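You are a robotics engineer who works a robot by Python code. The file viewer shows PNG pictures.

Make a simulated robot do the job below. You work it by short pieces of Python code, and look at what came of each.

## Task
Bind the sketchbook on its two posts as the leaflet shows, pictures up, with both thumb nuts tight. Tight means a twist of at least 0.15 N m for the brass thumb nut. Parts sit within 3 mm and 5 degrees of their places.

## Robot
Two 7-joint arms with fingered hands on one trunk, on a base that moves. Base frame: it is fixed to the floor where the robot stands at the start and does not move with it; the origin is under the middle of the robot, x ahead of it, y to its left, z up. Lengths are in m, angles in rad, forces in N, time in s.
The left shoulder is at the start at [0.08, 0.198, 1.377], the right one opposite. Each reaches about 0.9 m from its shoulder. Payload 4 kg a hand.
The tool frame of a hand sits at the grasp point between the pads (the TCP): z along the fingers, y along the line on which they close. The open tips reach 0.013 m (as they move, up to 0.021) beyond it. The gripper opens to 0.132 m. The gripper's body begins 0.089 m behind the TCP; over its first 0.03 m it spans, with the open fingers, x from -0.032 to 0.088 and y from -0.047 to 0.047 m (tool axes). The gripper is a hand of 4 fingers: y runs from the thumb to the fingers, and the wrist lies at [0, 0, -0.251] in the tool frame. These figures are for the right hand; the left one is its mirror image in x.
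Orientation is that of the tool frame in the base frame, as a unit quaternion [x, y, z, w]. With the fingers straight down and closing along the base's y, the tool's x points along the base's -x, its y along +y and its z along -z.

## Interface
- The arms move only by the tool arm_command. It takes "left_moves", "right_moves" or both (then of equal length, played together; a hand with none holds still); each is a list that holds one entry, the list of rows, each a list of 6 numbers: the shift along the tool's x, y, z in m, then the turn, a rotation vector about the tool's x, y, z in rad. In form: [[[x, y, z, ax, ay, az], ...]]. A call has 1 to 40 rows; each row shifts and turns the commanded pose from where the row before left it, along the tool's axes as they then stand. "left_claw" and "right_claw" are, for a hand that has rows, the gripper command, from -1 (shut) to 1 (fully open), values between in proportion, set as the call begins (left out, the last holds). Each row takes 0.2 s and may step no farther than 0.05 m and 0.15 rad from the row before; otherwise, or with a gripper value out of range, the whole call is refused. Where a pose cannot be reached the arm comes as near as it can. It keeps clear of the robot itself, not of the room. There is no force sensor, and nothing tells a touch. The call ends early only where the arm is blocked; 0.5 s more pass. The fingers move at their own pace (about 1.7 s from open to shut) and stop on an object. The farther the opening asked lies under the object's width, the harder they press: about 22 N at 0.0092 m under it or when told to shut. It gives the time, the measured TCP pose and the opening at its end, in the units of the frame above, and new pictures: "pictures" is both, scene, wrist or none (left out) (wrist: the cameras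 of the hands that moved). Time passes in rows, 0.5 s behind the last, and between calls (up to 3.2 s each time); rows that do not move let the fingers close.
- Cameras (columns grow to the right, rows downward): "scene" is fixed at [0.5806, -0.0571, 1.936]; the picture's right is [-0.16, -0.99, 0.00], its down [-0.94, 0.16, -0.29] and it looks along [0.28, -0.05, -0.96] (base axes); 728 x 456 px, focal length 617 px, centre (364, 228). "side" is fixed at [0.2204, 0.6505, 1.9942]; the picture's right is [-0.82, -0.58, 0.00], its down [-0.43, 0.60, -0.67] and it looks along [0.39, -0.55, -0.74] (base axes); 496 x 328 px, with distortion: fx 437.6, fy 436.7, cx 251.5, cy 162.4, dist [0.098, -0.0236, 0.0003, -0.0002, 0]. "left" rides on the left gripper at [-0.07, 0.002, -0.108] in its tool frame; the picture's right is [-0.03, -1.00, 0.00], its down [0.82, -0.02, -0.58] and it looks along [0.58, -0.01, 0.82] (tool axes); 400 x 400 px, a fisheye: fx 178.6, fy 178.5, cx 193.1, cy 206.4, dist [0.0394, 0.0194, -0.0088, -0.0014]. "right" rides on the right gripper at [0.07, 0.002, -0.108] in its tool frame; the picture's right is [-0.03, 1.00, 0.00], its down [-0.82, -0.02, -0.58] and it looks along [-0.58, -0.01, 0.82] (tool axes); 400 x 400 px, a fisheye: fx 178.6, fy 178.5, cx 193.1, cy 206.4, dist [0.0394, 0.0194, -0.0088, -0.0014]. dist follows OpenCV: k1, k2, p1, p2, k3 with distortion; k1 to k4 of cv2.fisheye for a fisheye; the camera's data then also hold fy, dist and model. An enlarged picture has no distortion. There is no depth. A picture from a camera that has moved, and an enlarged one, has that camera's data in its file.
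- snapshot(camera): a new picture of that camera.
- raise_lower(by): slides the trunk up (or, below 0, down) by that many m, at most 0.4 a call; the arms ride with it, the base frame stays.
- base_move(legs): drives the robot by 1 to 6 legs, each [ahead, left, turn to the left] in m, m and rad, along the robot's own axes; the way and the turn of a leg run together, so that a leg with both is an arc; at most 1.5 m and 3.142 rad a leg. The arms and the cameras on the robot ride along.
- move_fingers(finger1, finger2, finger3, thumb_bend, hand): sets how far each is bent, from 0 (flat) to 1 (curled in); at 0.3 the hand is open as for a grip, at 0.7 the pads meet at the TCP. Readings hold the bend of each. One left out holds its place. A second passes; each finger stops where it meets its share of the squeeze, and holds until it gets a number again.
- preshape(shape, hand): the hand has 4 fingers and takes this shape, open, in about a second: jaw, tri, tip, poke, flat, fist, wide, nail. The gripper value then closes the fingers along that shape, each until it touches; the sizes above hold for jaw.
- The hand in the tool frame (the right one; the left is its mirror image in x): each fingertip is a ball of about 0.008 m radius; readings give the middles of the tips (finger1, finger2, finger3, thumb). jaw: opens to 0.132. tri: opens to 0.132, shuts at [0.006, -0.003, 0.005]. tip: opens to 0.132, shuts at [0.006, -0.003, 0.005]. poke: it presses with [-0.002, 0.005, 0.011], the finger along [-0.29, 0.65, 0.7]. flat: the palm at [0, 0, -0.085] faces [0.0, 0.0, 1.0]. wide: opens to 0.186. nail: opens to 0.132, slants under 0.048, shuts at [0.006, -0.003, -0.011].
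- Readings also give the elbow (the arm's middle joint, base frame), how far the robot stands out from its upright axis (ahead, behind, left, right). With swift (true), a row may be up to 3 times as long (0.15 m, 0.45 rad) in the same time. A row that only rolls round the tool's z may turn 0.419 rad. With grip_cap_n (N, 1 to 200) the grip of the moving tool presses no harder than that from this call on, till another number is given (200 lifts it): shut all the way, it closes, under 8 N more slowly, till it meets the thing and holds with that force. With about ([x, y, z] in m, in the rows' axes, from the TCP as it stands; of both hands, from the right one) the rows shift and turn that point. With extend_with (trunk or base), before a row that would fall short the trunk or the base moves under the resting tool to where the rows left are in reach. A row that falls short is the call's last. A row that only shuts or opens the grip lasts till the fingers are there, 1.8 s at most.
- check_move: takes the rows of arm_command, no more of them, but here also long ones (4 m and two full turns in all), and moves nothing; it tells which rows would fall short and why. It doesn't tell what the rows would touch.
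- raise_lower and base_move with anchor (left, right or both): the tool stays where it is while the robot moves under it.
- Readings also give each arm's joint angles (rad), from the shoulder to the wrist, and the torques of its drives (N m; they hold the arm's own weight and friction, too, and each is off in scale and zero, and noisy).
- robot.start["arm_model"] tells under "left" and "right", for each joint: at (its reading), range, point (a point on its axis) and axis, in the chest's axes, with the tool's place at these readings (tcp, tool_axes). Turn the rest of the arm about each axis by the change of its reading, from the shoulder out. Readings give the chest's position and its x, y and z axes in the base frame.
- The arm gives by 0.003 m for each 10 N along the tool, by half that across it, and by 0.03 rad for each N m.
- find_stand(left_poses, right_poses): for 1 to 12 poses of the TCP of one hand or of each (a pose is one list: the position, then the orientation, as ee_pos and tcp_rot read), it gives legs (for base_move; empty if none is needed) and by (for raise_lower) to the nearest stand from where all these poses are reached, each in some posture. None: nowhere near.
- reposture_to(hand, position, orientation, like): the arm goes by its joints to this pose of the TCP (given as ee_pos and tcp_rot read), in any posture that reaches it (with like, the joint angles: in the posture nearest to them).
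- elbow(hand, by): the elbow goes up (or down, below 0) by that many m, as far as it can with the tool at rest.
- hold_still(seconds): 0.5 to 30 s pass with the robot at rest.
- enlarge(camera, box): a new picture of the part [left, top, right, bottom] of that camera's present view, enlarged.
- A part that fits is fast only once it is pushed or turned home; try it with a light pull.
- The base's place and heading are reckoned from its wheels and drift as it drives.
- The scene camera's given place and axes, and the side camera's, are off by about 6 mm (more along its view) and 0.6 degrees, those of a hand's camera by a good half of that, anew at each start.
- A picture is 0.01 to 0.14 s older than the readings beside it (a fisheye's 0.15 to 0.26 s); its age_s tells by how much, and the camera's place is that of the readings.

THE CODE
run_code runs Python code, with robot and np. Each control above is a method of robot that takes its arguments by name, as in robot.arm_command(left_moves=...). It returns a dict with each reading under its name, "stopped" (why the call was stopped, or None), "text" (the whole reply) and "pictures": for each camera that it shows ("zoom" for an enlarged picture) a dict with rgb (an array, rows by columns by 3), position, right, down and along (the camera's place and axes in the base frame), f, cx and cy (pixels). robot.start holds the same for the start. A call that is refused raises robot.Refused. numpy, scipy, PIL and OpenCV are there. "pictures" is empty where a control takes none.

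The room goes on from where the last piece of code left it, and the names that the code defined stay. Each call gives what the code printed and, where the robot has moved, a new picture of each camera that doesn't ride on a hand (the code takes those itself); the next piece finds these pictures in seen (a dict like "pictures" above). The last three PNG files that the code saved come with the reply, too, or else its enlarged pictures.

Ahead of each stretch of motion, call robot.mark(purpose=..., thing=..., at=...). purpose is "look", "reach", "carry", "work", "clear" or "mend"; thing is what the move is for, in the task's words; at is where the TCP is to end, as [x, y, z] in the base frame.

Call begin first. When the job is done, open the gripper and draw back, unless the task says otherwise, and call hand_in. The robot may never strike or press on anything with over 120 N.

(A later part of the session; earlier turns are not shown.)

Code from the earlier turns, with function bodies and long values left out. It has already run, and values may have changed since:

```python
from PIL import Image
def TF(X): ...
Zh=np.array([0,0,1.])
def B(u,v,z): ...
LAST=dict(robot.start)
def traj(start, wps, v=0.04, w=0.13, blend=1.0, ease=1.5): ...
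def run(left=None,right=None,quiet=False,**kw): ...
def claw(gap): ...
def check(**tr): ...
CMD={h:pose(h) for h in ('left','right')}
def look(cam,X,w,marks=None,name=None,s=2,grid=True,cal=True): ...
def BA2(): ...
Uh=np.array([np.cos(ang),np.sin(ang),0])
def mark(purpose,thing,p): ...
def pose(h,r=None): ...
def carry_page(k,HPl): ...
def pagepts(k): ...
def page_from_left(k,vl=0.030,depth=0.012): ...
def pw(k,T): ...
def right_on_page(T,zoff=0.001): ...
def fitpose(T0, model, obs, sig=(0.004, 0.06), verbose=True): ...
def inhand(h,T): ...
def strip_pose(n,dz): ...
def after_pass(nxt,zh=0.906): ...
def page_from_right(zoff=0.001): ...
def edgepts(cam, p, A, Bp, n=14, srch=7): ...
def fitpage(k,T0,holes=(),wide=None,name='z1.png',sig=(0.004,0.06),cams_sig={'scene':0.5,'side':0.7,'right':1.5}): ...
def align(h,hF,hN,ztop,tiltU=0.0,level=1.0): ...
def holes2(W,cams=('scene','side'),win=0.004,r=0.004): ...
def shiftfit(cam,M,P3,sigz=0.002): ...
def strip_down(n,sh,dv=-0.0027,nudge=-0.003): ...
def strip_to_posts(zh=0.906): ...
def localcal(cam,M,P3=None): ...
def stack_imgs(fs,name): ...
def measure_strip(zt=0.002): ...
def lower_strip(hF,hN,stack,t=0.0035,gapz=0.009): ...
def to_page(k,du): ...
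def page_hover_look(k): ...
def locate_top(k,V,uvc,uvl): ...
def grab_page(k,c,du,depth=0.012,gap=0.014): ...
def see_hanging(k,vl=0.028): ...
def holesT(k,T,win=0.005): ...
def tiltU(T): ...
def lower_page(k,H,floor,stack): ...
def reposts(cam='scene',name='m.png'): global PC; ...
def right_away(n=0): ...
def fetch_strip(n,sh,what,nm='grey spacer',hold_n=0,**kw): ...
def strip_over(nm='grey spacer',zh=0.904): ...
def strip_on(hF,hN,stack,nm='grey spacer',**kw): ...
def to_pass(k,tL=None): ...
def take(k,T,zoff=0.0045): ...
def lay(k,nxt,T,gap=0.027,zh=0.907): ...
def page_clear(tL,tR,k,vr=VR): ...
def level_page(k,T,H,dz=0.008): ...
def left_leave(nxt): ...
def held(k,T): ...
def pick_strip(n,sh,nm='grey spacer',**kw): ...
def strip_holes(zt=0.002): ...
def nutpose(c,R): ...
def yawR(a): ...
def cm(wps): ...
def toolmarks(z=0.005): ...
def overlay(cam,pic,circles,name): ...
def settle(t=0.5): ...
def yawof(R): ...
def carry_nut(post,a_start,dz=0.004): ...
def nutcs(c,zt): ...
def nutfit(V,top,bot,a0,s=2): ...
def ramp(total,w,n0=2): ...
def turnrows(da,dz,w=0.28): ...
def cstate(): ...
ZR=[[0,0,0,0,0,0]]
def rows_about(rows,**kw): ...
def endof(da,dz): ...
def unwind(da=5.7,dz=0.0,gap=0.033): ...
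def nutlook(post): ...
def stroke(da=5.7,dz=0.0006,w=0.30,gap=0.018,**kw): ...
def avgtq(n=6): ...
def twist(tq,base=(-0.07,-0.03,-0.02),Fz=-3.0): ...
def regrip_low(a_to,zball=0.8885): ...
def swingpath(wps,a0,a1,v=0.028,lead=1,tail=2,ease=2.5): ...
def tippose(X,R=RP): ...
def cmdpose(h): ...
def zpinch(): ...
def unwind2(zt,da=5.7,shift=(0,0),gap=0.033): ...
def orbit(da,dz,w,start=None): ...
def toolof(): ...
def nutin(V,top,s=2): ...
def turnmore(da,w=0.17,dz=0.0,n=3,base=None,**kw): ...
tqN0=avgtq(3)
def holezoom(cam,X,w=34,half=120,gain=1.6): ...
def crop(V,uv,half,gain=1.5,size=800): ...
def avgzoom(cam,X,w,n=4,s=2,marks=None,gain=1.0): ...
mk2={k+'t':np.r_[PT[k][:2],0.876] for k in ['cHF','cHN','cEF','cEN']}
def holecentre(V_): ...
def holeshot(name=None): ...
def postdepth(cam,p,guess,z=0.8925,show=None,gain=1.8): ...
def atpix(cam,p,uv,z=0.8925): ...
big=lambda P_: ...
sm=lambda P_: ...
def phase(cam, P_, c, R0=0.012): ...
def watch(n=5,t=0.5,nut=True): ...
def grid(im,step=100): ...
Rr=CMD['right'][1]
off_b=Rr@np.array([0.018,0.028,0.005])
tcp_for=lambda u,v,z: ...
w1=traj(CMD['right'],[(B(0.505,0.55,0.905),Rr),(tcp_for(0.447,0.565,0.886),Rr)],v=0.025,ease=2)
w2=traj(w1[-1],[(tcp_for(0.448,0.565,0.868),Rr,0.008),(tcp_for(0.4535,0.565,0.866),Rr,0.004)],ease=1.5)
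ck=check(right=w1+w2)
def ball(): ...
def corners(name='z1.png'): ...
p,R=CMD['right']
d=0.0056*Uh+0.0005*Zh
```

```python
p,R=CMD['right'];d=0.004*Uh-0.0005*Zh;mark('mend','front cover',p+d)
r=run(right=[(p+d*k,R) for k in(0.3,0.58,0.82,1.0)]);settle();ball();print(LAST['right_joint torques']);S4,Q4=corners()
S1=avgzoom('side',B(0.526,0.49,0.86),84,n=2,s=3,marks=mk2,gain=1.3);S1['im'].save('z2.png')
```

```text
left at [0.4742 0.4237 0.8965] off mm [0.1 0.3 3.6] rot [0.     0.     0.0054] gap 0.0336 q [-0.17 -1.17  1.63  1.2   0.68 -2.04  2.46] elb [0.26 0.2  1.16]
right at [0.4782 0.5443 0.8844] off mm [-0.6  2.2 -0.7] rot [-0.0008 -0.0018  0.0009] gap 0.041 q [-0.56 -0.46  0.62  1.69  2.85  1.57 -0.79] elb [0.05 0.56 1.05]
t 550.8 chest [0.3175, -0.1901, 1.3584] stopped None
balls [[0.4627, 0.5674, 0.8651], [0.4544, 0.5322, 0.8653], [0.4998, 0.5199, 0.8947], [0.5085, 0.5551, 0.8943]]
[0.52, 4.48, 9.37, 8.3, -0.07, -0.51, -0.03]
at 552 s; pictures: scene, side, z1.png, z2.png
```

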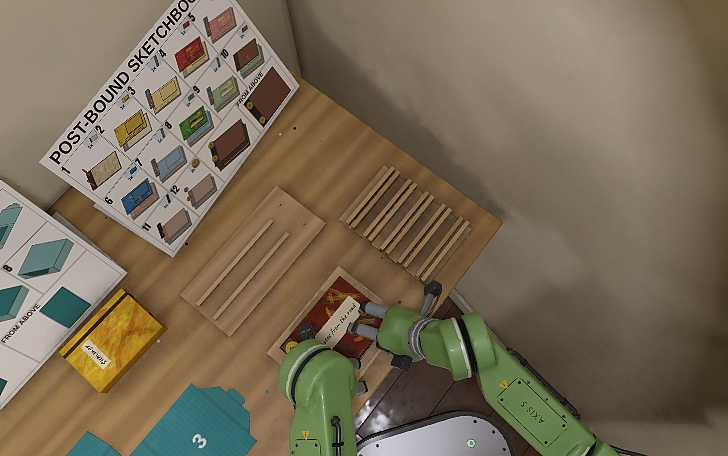

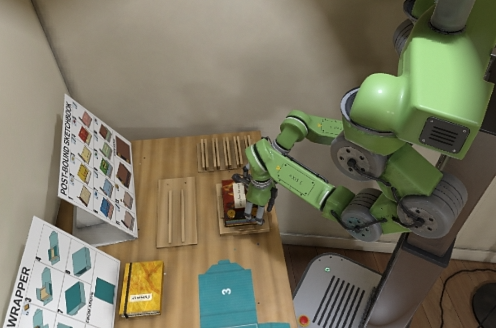

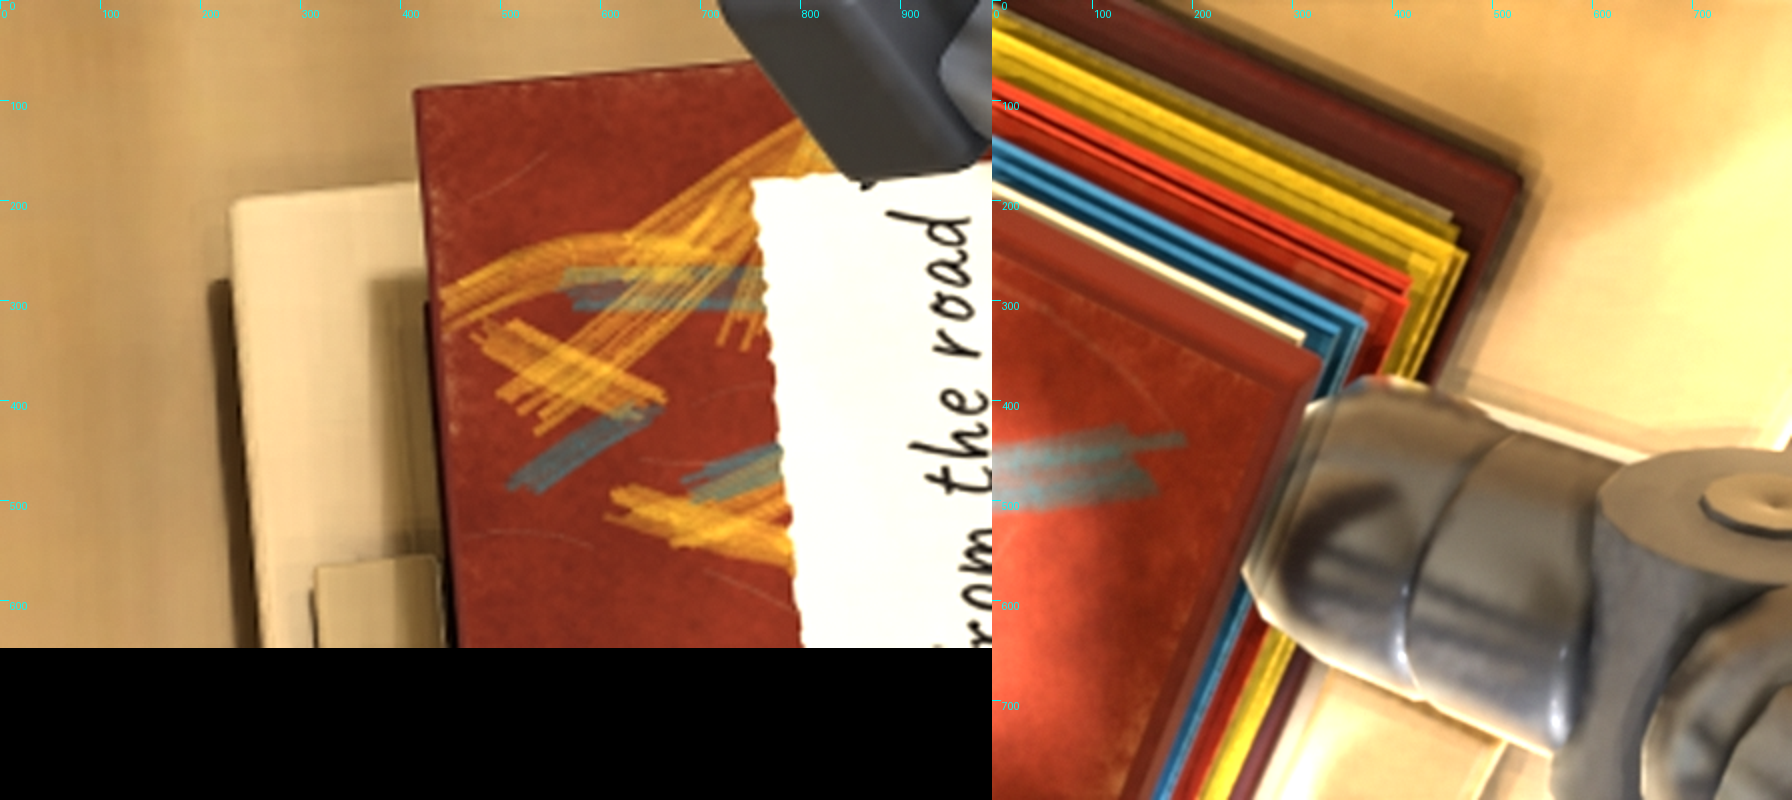

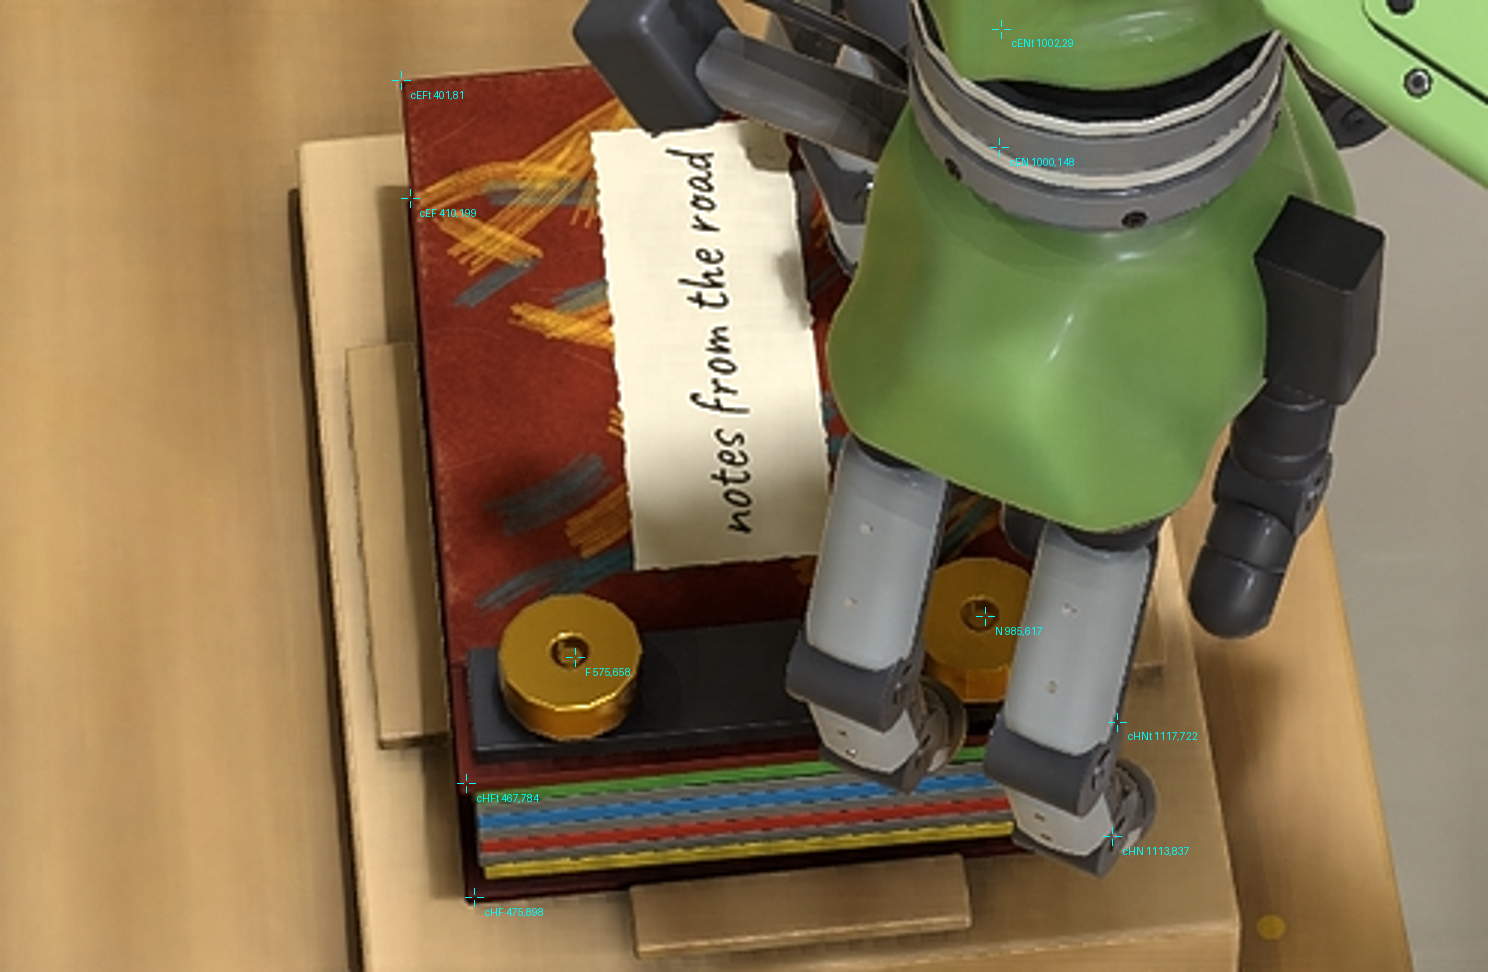

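```python
p,R=CMD['right'];w=traj(CMD['right'],[(p-0.012*Uh+0.001*Zh,R,0.008),(B(0.42,0.575,0.925),R)],v=0.025,ease=2)
ck=check(right=w);assert 'every row is in reach' in ck,ck
mark('clear','front cover',w[-1][0]);r=run(right=w);settle();cstate()
V90=look('left',toolmarks()['mid'],90,None);Q=avgzoom('right',B(0.466,0.565,0.862),60,n=2,s=2,gain=1.6)
Image.fromarray(np.hstack([np.array(grid(V90['im'])),np.array(grid(Q['im']))])).save('z1.png')
P_=holeshot();im_,dep,c_=postdepth2('left',P_,B(0.4926,0.4305,0.8925));print(phase('left',P_,c_));p,R=pose('left');print('nut in tool',(R.T@(c_-p)*1000).round(1))
```

```text
left at [0.4739 0.4237 0.8966] off mm [-0.1  0.3  3.7] rot [0.     0.     0.0054] gap 0.0336 q [-0.16 -1.17  1.63  1.2   0.68 -2.04  2.46] elb [0.26 0.2  1.16]
right at [0.4192 0.5756 0.9263] off mm [-0.8  0.6  1.3] rot [ 0.0025  0.0002 -0.0037] gap 0.0408 q [-0.4  -0.66  0.7   1.9   2.86  1.73 -0.98] elb [0.   0.55 1.06]
t 553.2 chest [0.3172, -0.1903, 1.3584] stopped None
t 553.7 pinch at [0.4892 0.4338 0.8916] cmd [0.4893 0.4335 0.8879] yaw -2.555 -2.56 q7 2.456 tq [0.25, 1.58, 9.59, 6.91, -0.12, 0.0, -0.04] tips [0.0227, 0.0254, -0.0246, -0.0253]
depth 1.51 mm, side 0.01, view 23 deg, R 3.40 2.00 at [0.4917 0.4313 0.8925]
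(np.float64(14.531741764296779), np.float64(12.666123601184234), np.float64(0.6487874613917378))
nut in tool [-19.    3.4   4.1]
at 554 s; pictures: scene, side, z1.png
```

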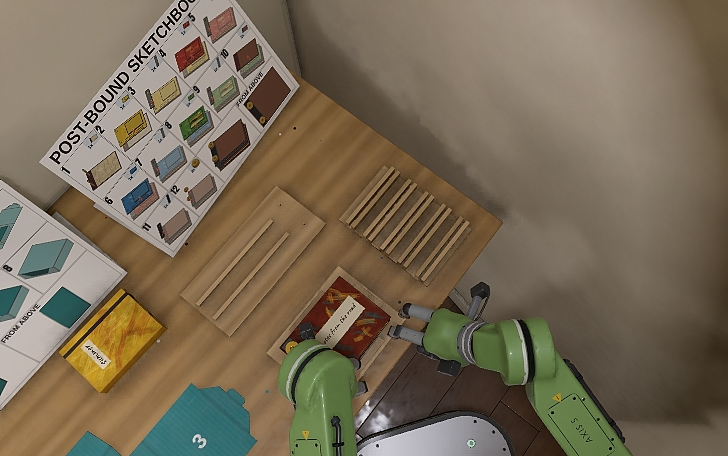

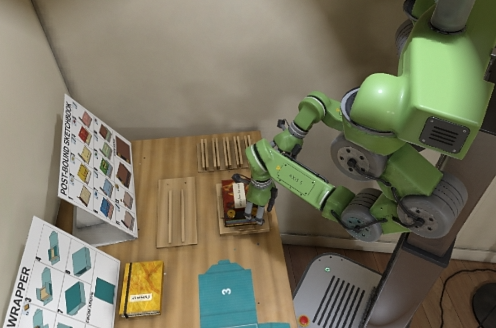

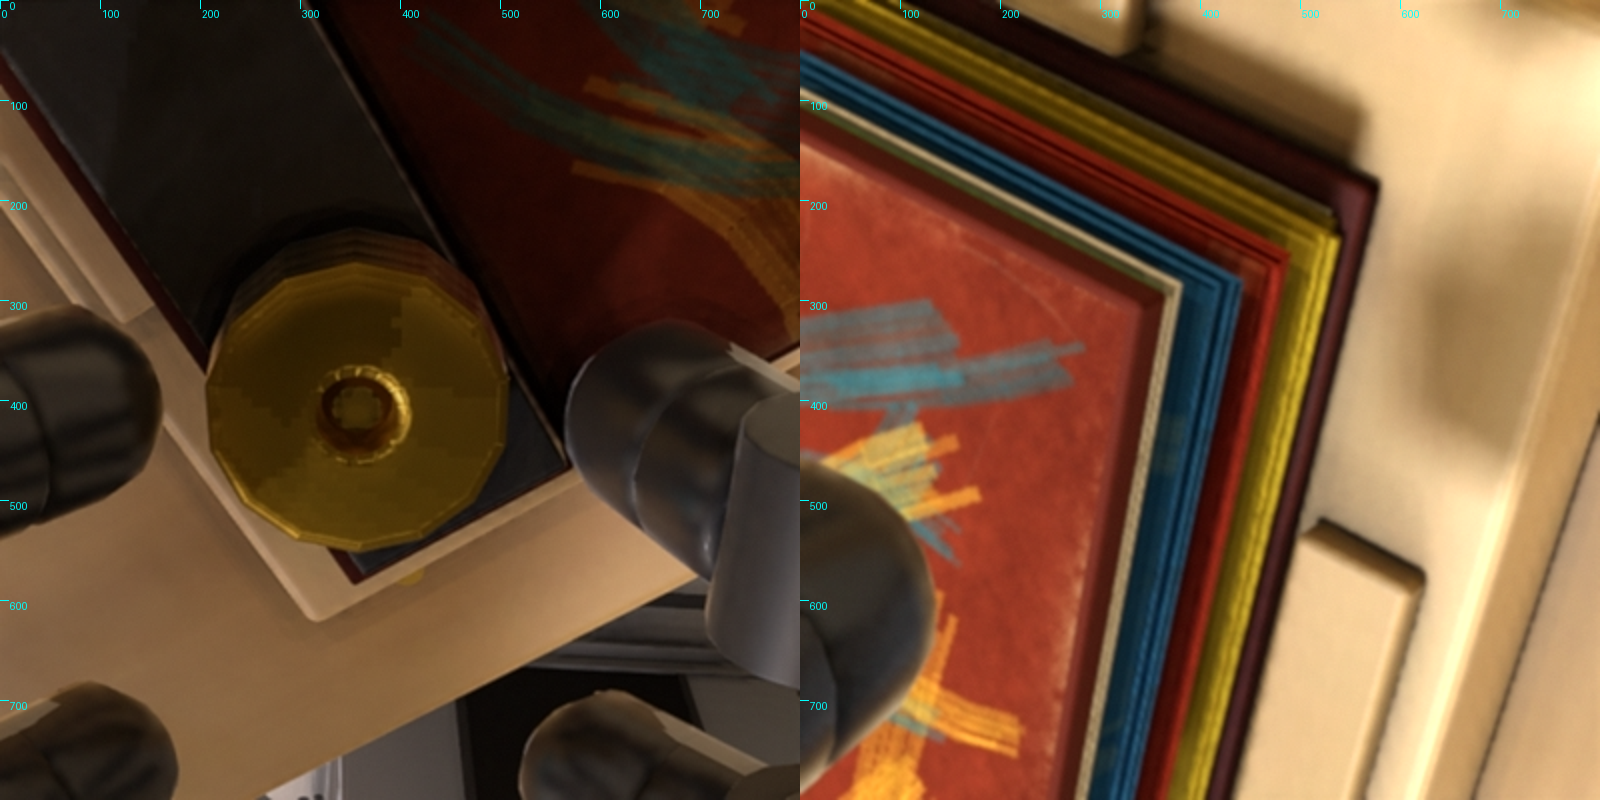

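```python
def tw(tq=None,Fz=-3):
    return twist(np.array(LAST['left_joint torques']) if tq is None else tq,base=(tqN0[4],tqN0[5],-0.02),Fz=Fz)
def shots():
    V90=look('left',toolmarks()['mid'],90,None);S=look('side',B(0.526,0.46,0.86),70,None,s=2)
    o=Image.new('RGB',(800+S['im'].width,800));o.paste(grid(V90['im']),(0,0));o.paste(S['im'],(800,0));o.save('z1.png')
mark('work','brass thumb nut',endof(0.85,0.001))
r=rows_about([[0,0,0.001,0,0,0]]+ZR*2+turnrows(0.85,0,0.145),left_claw=claw(0.0168),grip_cap_n=200);cstate();t=tw()
while t<0.06 and not r['stopped'] and yawof(CMD['left'][1])<0.9:
    mark('work','brass thumb nut',endof(0.42,0))
    r=rows_about(turnrows(0.42,0,0.14));cstate();t=tw()
tw(avgtq(3));print(LAST['left_fingertips']);shots()
```

```text
t 556.4 pinch at [0.4892 0.4323 0.8908] cmd [0.4893 0.4335 0.8869] yaw -1.708 -1.71 q7 1.628 tq [-0.86, 2.35, 9.5, 6.91, 0.49, 0.59, 0.03] tips [0.0178, 0.0131, -0.0117, -0.0182]
side force N [ 1.1 -2.4] clockwise twist N m -0.066
t 557.9 pinch at [0.4889 0.4329 0.891 ] cmd [0.4893 0.4335 0.8869] yaw -1.292 -1.29 q7 1.227 tq [-0.65, 1.02, 9.93, 6.96, 0.17, -0.04, -0.08] tips [0.0184, 0.0131, -0.0122, -0.0172]
side force N [-1.2 -0.9] clockwise twist N m 0.034
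t 559.4 pinch at [0.4884 0.4326 0.8897] cmd [0.4893 0.4335 0.8869] yaw -0.875 -0.87 q7 0.826 tq [-0.47, 1.28, 8.95, 6.39, 0.15, 0.03, -0.07] tips [0.0179, 0.0118, -0.0111, -0.0172]
side force N [-0.8 -0.9] clockwise twist N m 0.037
t 560.9 pinch at [0.4883 0.4314 0.8908] cmd [0.4893 0.4335 0.8869] yaw -0.442 -0.45 q7 0.431 tq [-0.68, 2.04, 8.56, 5.89, 0.71, -0.02, -0.07] tips [0.0179, 0.0131, -0.0125, -0.0172]
side force N [-4.  -2.8] clockwise twist N m 0.011
t 562.4 pinch at [0.489  0.4329 0.8916] cmd [0.4893 0.4335 0.8869] yaw -0.029 -0.03 q7 0.058 tq [-0.14, 1.62, 8.89, 6.54, 0.14, -0.31, -0.09] tips [0.0188, 0.0131, -0.012, -0.0168]
side force N [-3.2 -0.5] clockwise twist N m 0.041
t 563.9 pinch at [0.4895 0.4334 0.8926] cmd [0.4893 0.4335 0.8869] yaw 0.4 0.39 q7 -0.321 tq [-0.23, 1.65, 8.67, 6.09, 0.13, -0.5, -0.04] tips [0.0188, 0.0149, -0.0142, -0.0168]
side force N [-5.  -0.1] clockwise twist N m 0.002
t 565.4 pinch at [0.4887 0.4328 0.8914] cmd [0.4893 0.4335 0.8869] yaw 0.809 0.81 q7 -0.681 tq [0.45, 3.62, 8.64, 6.15, -0.25, -0.19, 0.0] tips [0.0181, 0.0121, -0.011, -0.0167]
side force N [-0.8  1. ] clockwise twist N m -0.035
t 566.9 pinch at [0.4881 0.433  0.8907] cmd [0.4893 0.4335 0.8869] yaw 1.228 1.23 q7 -1.047 tq [0.84, 3.08, 8.67, 5.89, -0.39, -0.43, -0.03] tips [0.0176, 0.015, -0.0146, -0.0153]
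side force N [-1.5  1.8] clockwise twist N m -0.002
tq mean [ 0.403  2.793  8.413  5.977 -0.553 -0.523 -0.027] sd [0.167 0.103 0.194 0.18  0.049 0.021 0.019]
side force N [-1.2  2.5] clockwise twist N m -0.018
[[-0.0179, 0.0179, 0.0053], [0.0185, 0.0154, 0.0049], [0.018, -0.0146, 0.0036], [-0.0181, -0.0155, 0.006]]
at 568 s; pictures: scene, side, z1.png
```

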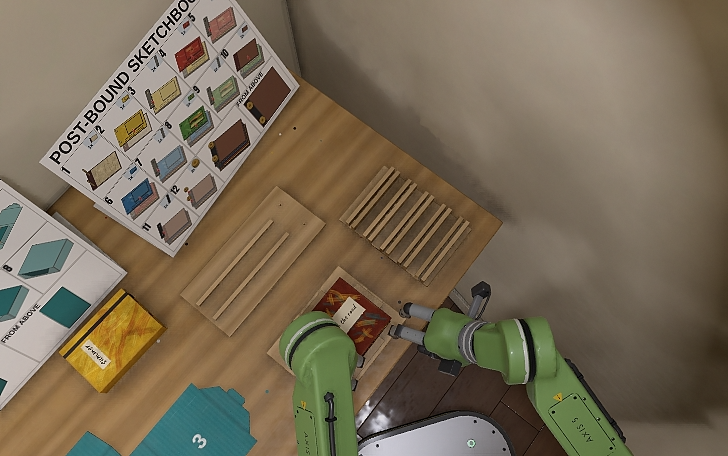

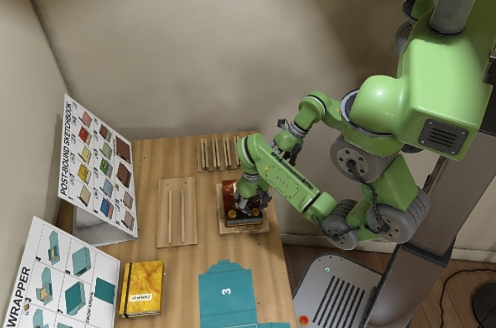

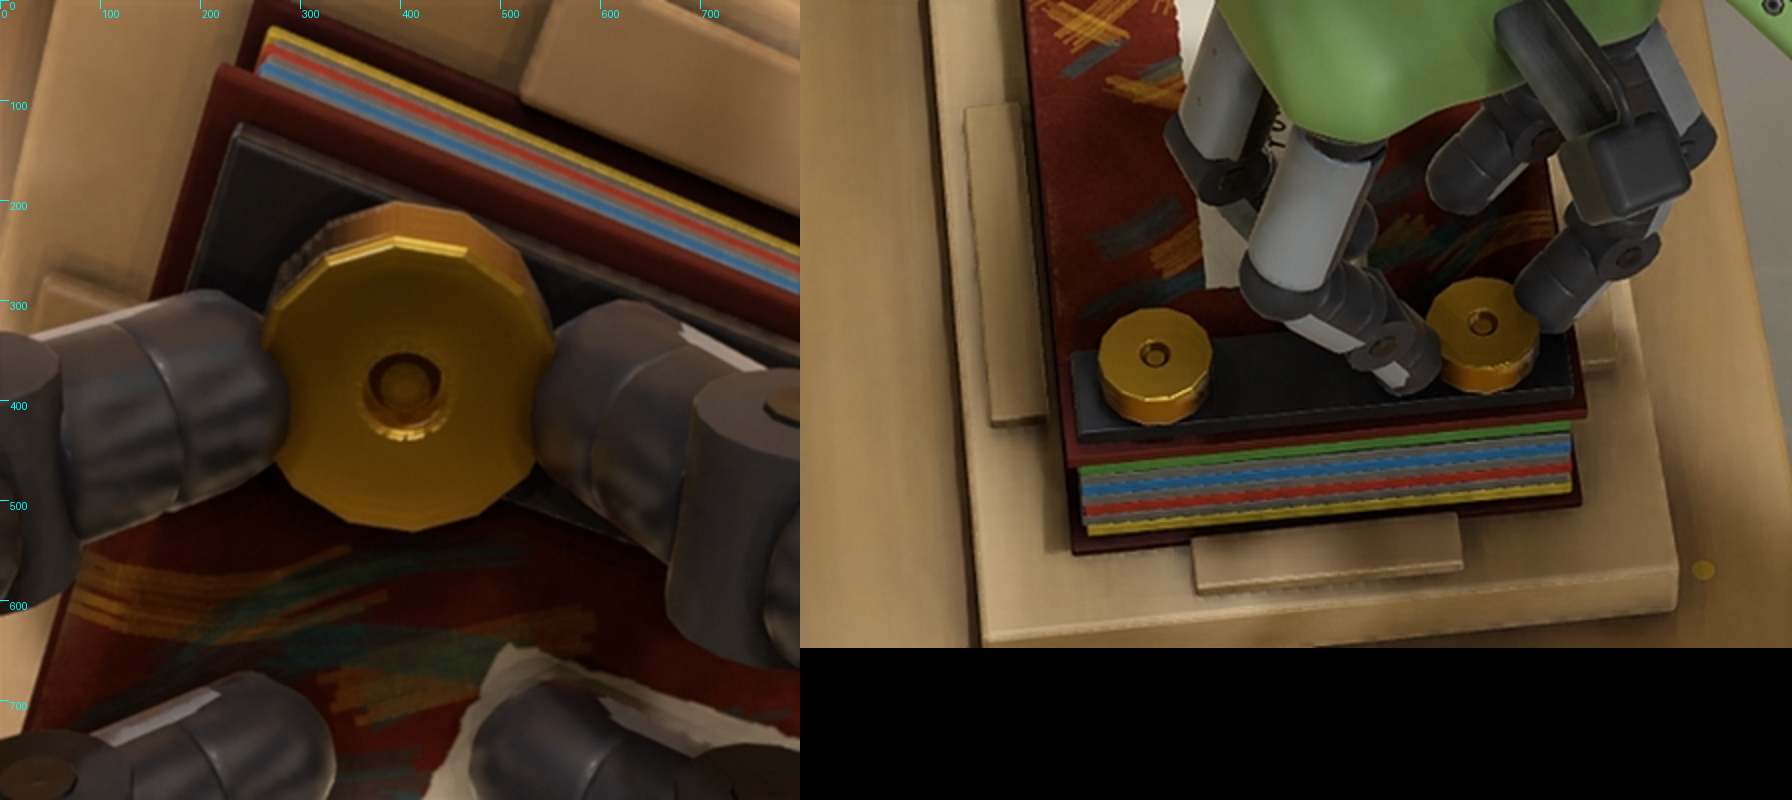

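```python
def watch2(n=4,t=0.5,guess=None):
    sid=[];tl=[]
    for i in range(n):
        settle(t);cstate()
        sid.append(look('side',B(0.526,0.48,0.88),110,None,s=1)['rgb'].astype(float))
        p,R=pose('left');P_=holeshot();g_=p+R@np.array([-0.0195,0.001,0.003]) if guess is None else guess
        im_,dep,c_=postdepth2('left',P_,g_);im_,dep,c_=postdepth2('left',P_,c_);print('   phase',np.round(phase('left',P_,c_),2));tl.append(np.array(Image.fromarray(im_).resize((400,400))))
    Image.fromarray(np.clip(np.std(sid,0)*12,0,255).astype(np.uint8)).resize((992,648)).save('z1.png');Image.fromarray(np.hstack(tl)).save('z2.png')
watch2()
```

```text
t 568.9 pinch at [0.488  0.433  0.8906] cmd [0.4893 0.4335 0.8869] yaw 1.226 1.23 q7 -1.045 tq [0.97, 2.78, 8.12, 5.8, -0.51, -0.47, -0.05] tips [0.0179, 0.0154, -0.0154, -0.017]
depth 1.36 mm, side 0.03, view 23 deg, R 3.32 2.00 at [0.4869 0.4292 0.8925]
depth 1.36 mm, side 0.03, view 23 deg, R 3.32 2.00 at [0.4869 0.4292 0.8925]
   phase [23.04 12.5   0.65]
t 569.4 pinch at [0.4882 0.433  0.8907] cmd [0.4893 0.4335 0.8869] yaw 1.226 1.23 q7 -1.045 tq [0.42, 2.46, 8.68, 5.72, -0.5, -0.52, 0.0] tips [0.0179, 0.0138, -0.0127, -0.0167]
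depth 1.28 mm, side 0.01, view 23 deg, R 3.32 2.00 at [0.487  0.4292 0.8925]
depth 1.28 mm, side 0.01, view 23 deg, R 3.32 2.00 at [0.487  0.4292 0.8925]
   phase [23.93 12.15  0.65]
t 569.9 pinch at [0.4881 0.4329 0.8907] cmd [0.4893 0.4335 0.8869] yaw 1.226 1.23 q7 -1.045 tq [0.1, 3.07, 8.12, 6.49, -0.51, -0.41, -0.06] tips [0.0179, 0.0166, -0.015, -0.0166]
depth 1.32 mm, side 0.06, view 23 deg, R 3.32 2.00 at [0.487  0.4292 0.8925]
depth 1.32 mm, side 0.06, view 23 deg, R 3.32 2.00 at [0.487  0.4292 0.8925]
   phase [22.69 12.51  0.65]
t 570.4 pinch at [0.4882 0.433  0.8907] cmd [0.4893 0.4335 0.8869] yaw 1.226 1.23 q7 -1.045 tq [0.13, 2.54, 8.41, 5.92, -0.4, -0.41, 0.02] tips [0.0179, 0.0166, -0.0154, -0.0166]
depth 1.36 mm, side 0.03, view 23 deg, R 3.32 2.00 at [0.487  0.4292 0.8925]
depth 1.36 mm, side 0.03, view 23 deg, R 3.32 2.00 at [0.487  0.4292 0.8925]
   phase [24.26 12.52  0.65]
at 570 s; pictures: scene, side, z1.png, z2.png
```

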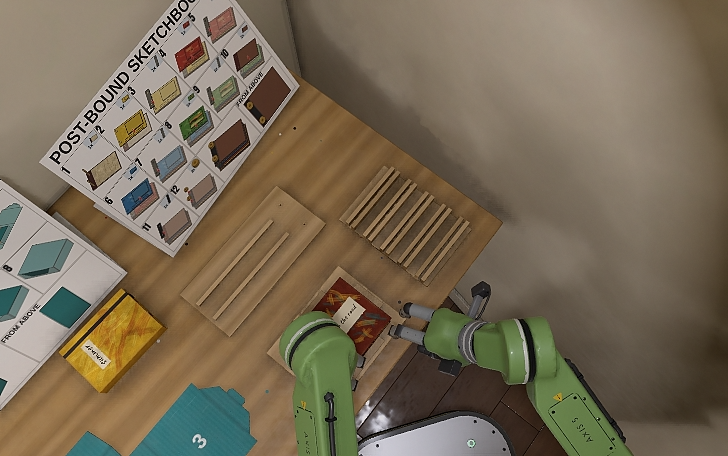

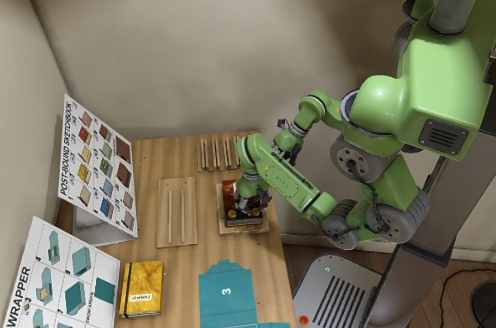

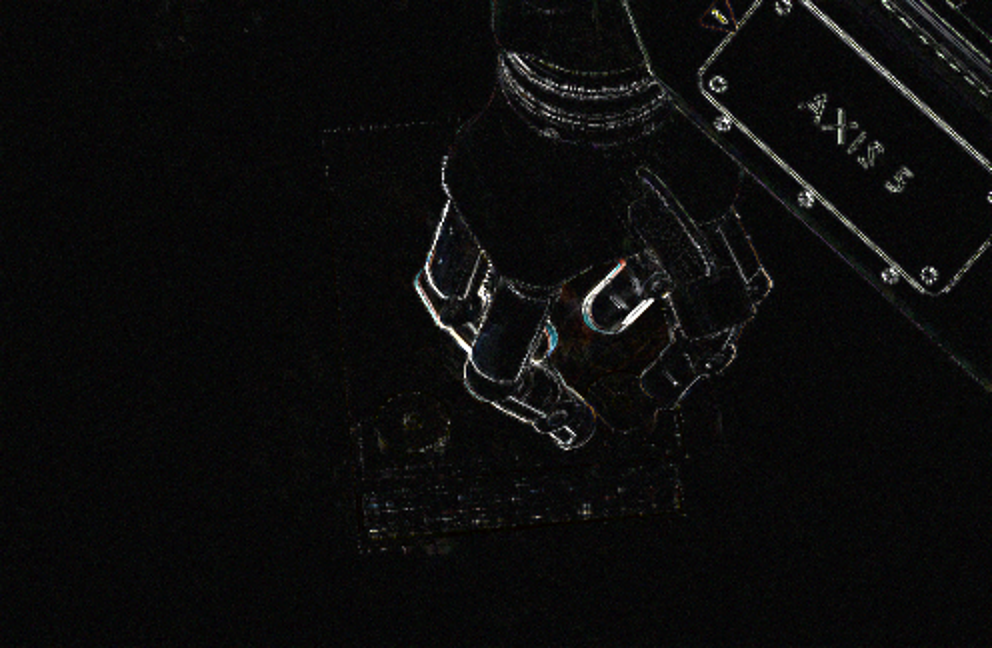

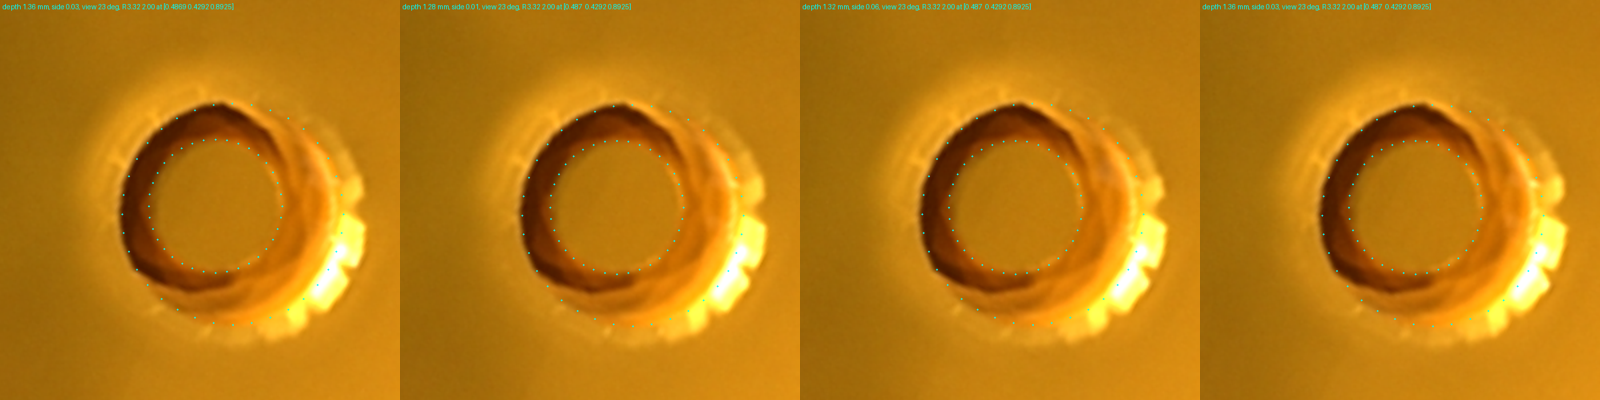

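```python
def nutread():
    p,R=pose('left');P_=holeshot();im_,dep,c_=postdepth2('left',P_,p+R@np.array([-0.0195,0.001,0.003]));ph=phase('left',P_,c_)
    print('   phase %.1f, hand %.1f, phase-hand %.1f'%(ph[0],np.degrees(yawof(R)),(ph[0]-np.degrees(yawof(R)))%(360/14)));return P_,im_
P0_,i0=nutread()
mark('work','brass thumb nut',endof(0.22,0))
r=rows_about(turnrows(0.22,0,0.11));cstate();tw(avgtq(2));P1_,i1=nutread()
Image.fromarray(np.hstack([big(P0_),big(P1_)])).save('z1.png')
```

```text
depth 1.23 mm, side 0.04, view 23 deg, R 3.32 2.00 at [0.4871 0.4292 0.8925]
   phase 25.7, hand 70.3, phase-hand 6.9
t 571.7 pinch at [0.4892 0.4319 0.8914] cmd [0.4893 0.4335 0.8869] yaw 1.451 1.45 q7 -1.234 tq [-0.26, 3.49, 9.09, 6.92, -0.09, -0.19, 0.0] tips [0.017, 0.0166, -0.0154, -0.0158]
tq mean [ 0.15   3.845  9.42   6.945 -0.24   0.02   0.025] sd [0.12  0.065 0.12  0.185 0.    0.03  0.005]
side force N [0.7 0.8] clockwise twist N m -0.064
depth 1.27 mm, side -0.01, view 23 deg, R 3.32 2.04 at [0.4864 0.4319 0.8925]
   phase 24.2, hand 83.1, phase-hand 18.2
at 573 s; pictures: scene, side, z1.png
```

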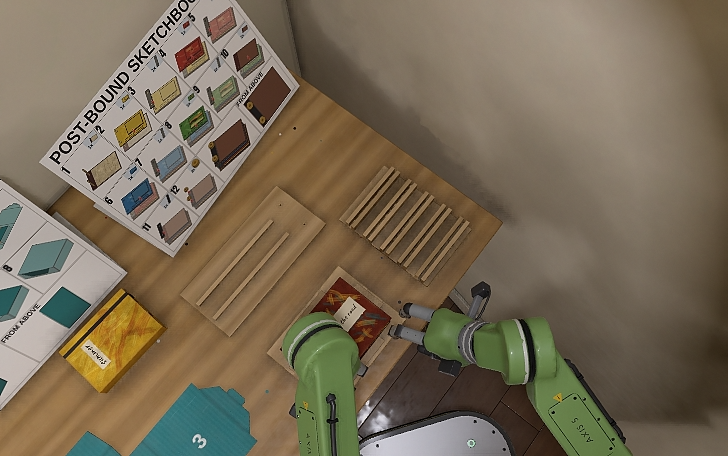

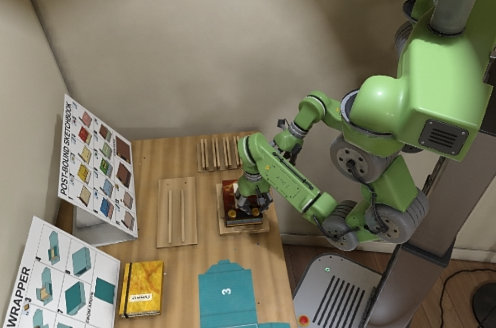

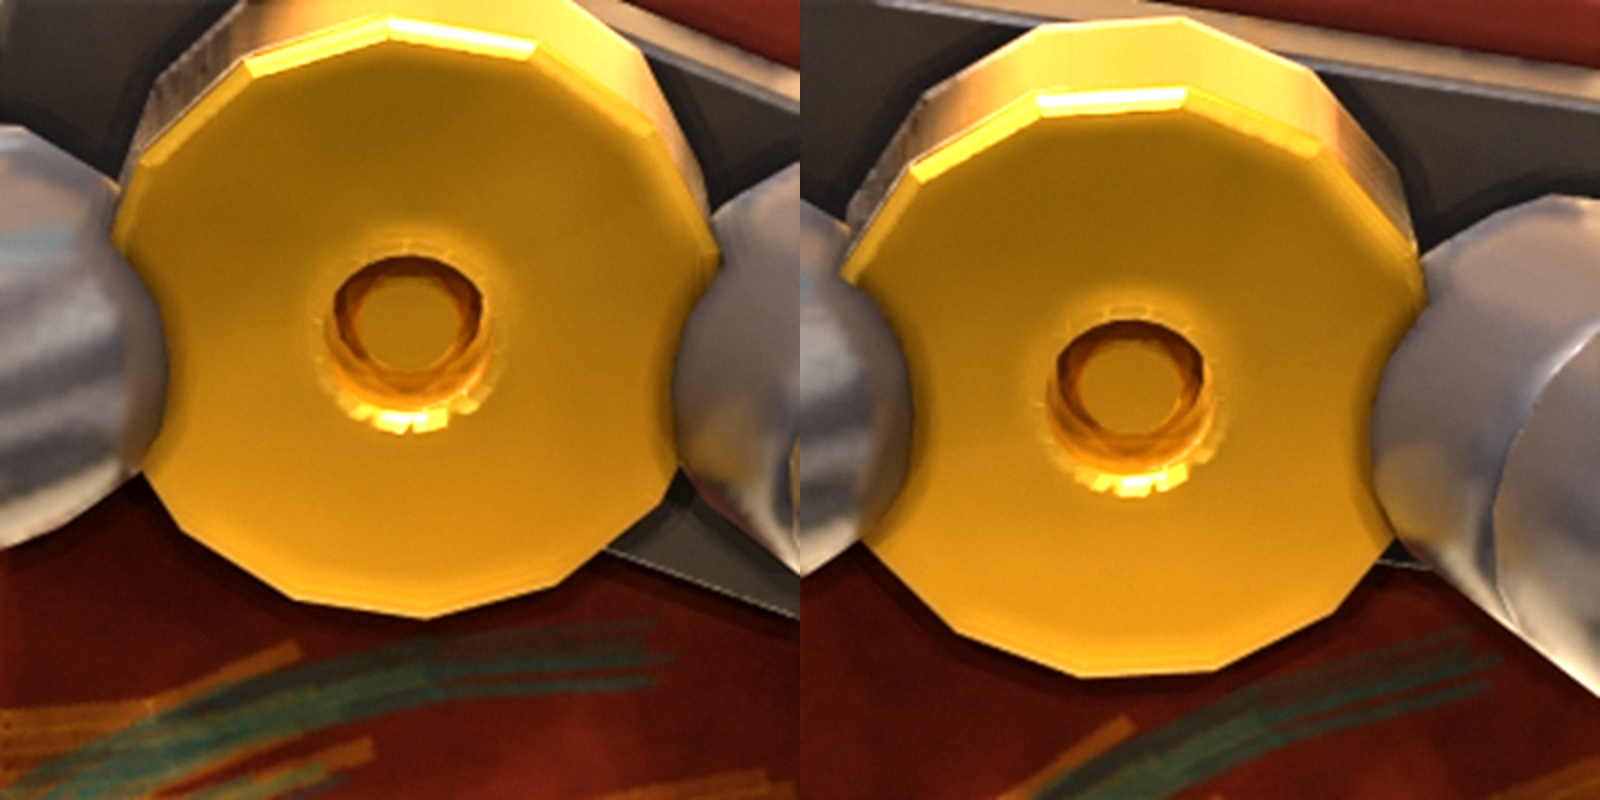

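```python
p,R=pose('left');mark('work','brass thumb nut',p)
r=rows_about(ZR*4,left_claw=-1,grip_cap_n=200);cstate();print(LAST['left_fingertips'],LAST['left_bend'],LAST['left_finger_gap'])
for i in range(2): settle();cstate()
tw();P1_,i1=nutread();shots()
```

```text
t 574.2 pinch at [0.4894 0.4328 0.8926] cmd [0.4893 0.4335 0.8869] yaw 1.451 1.45 q7 -1.237 tq [0.32, 4.32, 9.57, 6.84, -0.18, -0.14, 0.02] tips [0.0144, 0.0058, -0.0049, -0.0138]
[[-0.0186, 0.0144, 0.0046], [0.0182, 0.0058, 0.0015], [0.0177, -0.0049, 0.0008], [-0.018, -0.0138, 0.0053]] [0.66, 0.72, 0.72, 0.66] 0.013
t 574.7 pinch at [0.4894 0.4325 0.8925] cmd [0.4893 0.4335 0.8869] yaw 1.453 1.45 q7 -1.237 tq [0.19, 4.19, 9.55, 6.97, -0.17, 0.1, 0.03] tips [0.0144, 0.0058, -0.0049, -0.0138]
t 575.2 pinch at [0.4894 0.4325 0.8925] cmd [0.4893 0.4335 0.8869] yaw 1.453 1.45 q7 -1.239 tq [0.57, 3.77, 10.11, 7.54, -0.3, -0.1, 0.07] tips [0.0144, 0.0049, -0.0049, -0.0138]
side force N [-0.1  1.1] clockwise twist N m -0.102
depth 1.41 mm, side -0.02, view 23 deg, R 3.32 2.00 at [0.4878 0.4297 0.8925]
   phase 24.7, hand 83.2, phase-hand 18.7
at 575 s; pictures: scene, side, z1.png
```

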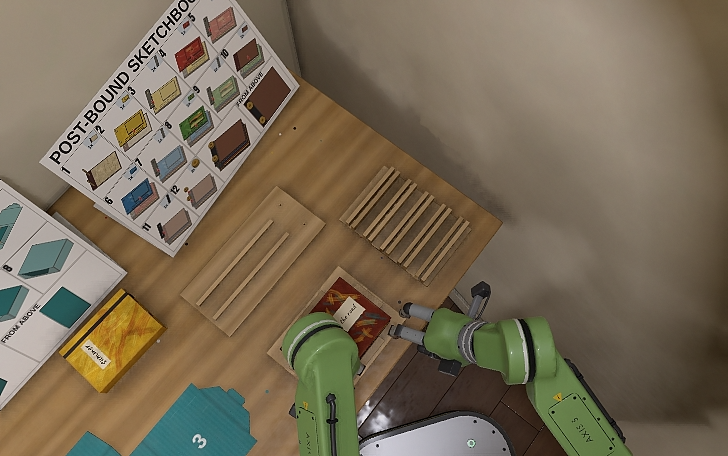

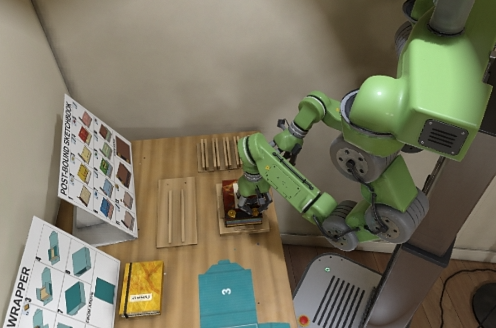

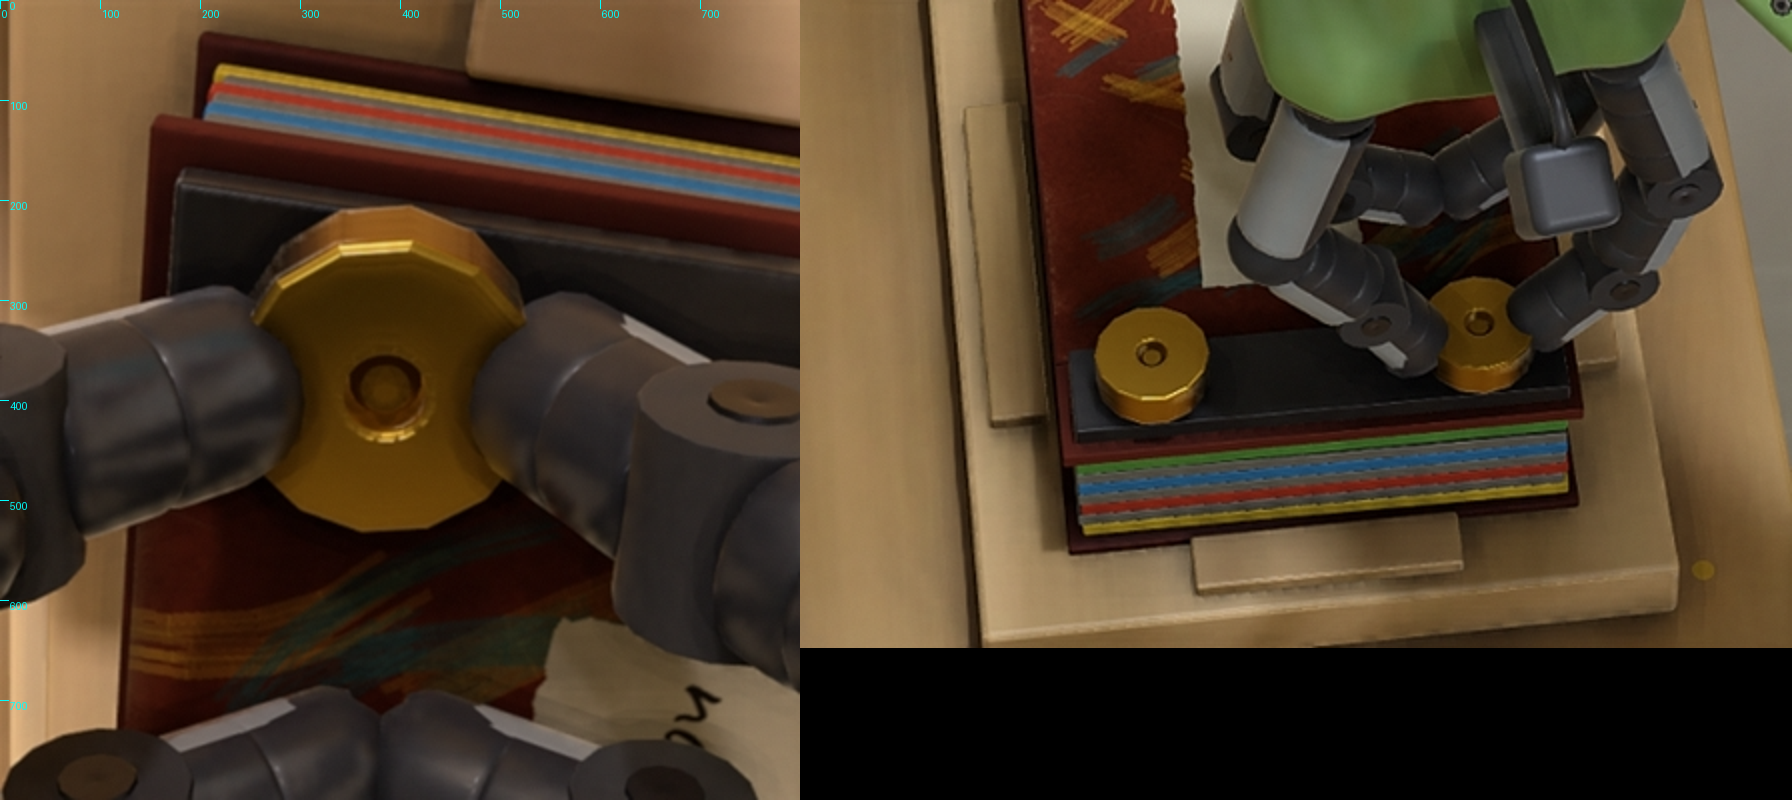

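```python
mark('work','brass thumb nut',endof(0.2,0))
r=rows_about(turnrows(0.2,0,0.1));cstate();tw();tw(avgtq(3));cstate();P1_,i1=nutread();shots()
```

```text
t 576.5 pinch at [0.4888 0.4321 0.8905] cmd [0.4893 0.4335 0.8869] yaw 1.647 1.65 q7 -1.415 tq [-0.2, 3.8, 9.52, 6.69, 0.08, -0.02, -0.04] tips [0.014, 0.0049, -0.0049, -0.0144]
side force N [-1.4 -0.1] clockwise twist N m 0.042
tq mean [-0.093  3.877  9.383  6.977  0.027 -0.027 -0.107] sd [0.221 0.209 0.147 0.267 0.012 0.012 0.019]
side force N [-0.6  0.1] clockwise twist N m 0.095
t 578.0 pinch at [0.4889 0.4322 0.8906] cmd [0.4893 0.4335 0.8869] yaw 1.647 1.65 q7 -1.414 tq [0.11, 3.9, 9.37, 7.35, 0.04, -0.03, -0.12] tips [0.014, 0.0049, -0.0049, -0.0144]
depth 1.29 mm, side -0.08, view 23 deg, R 3.32 2.04 at [0.4878 0.4312 0.8925]
   phase 24.7, hand 94.4, phase-hand 7.5
at 578 s; pictures: scene, side, z1.png
```

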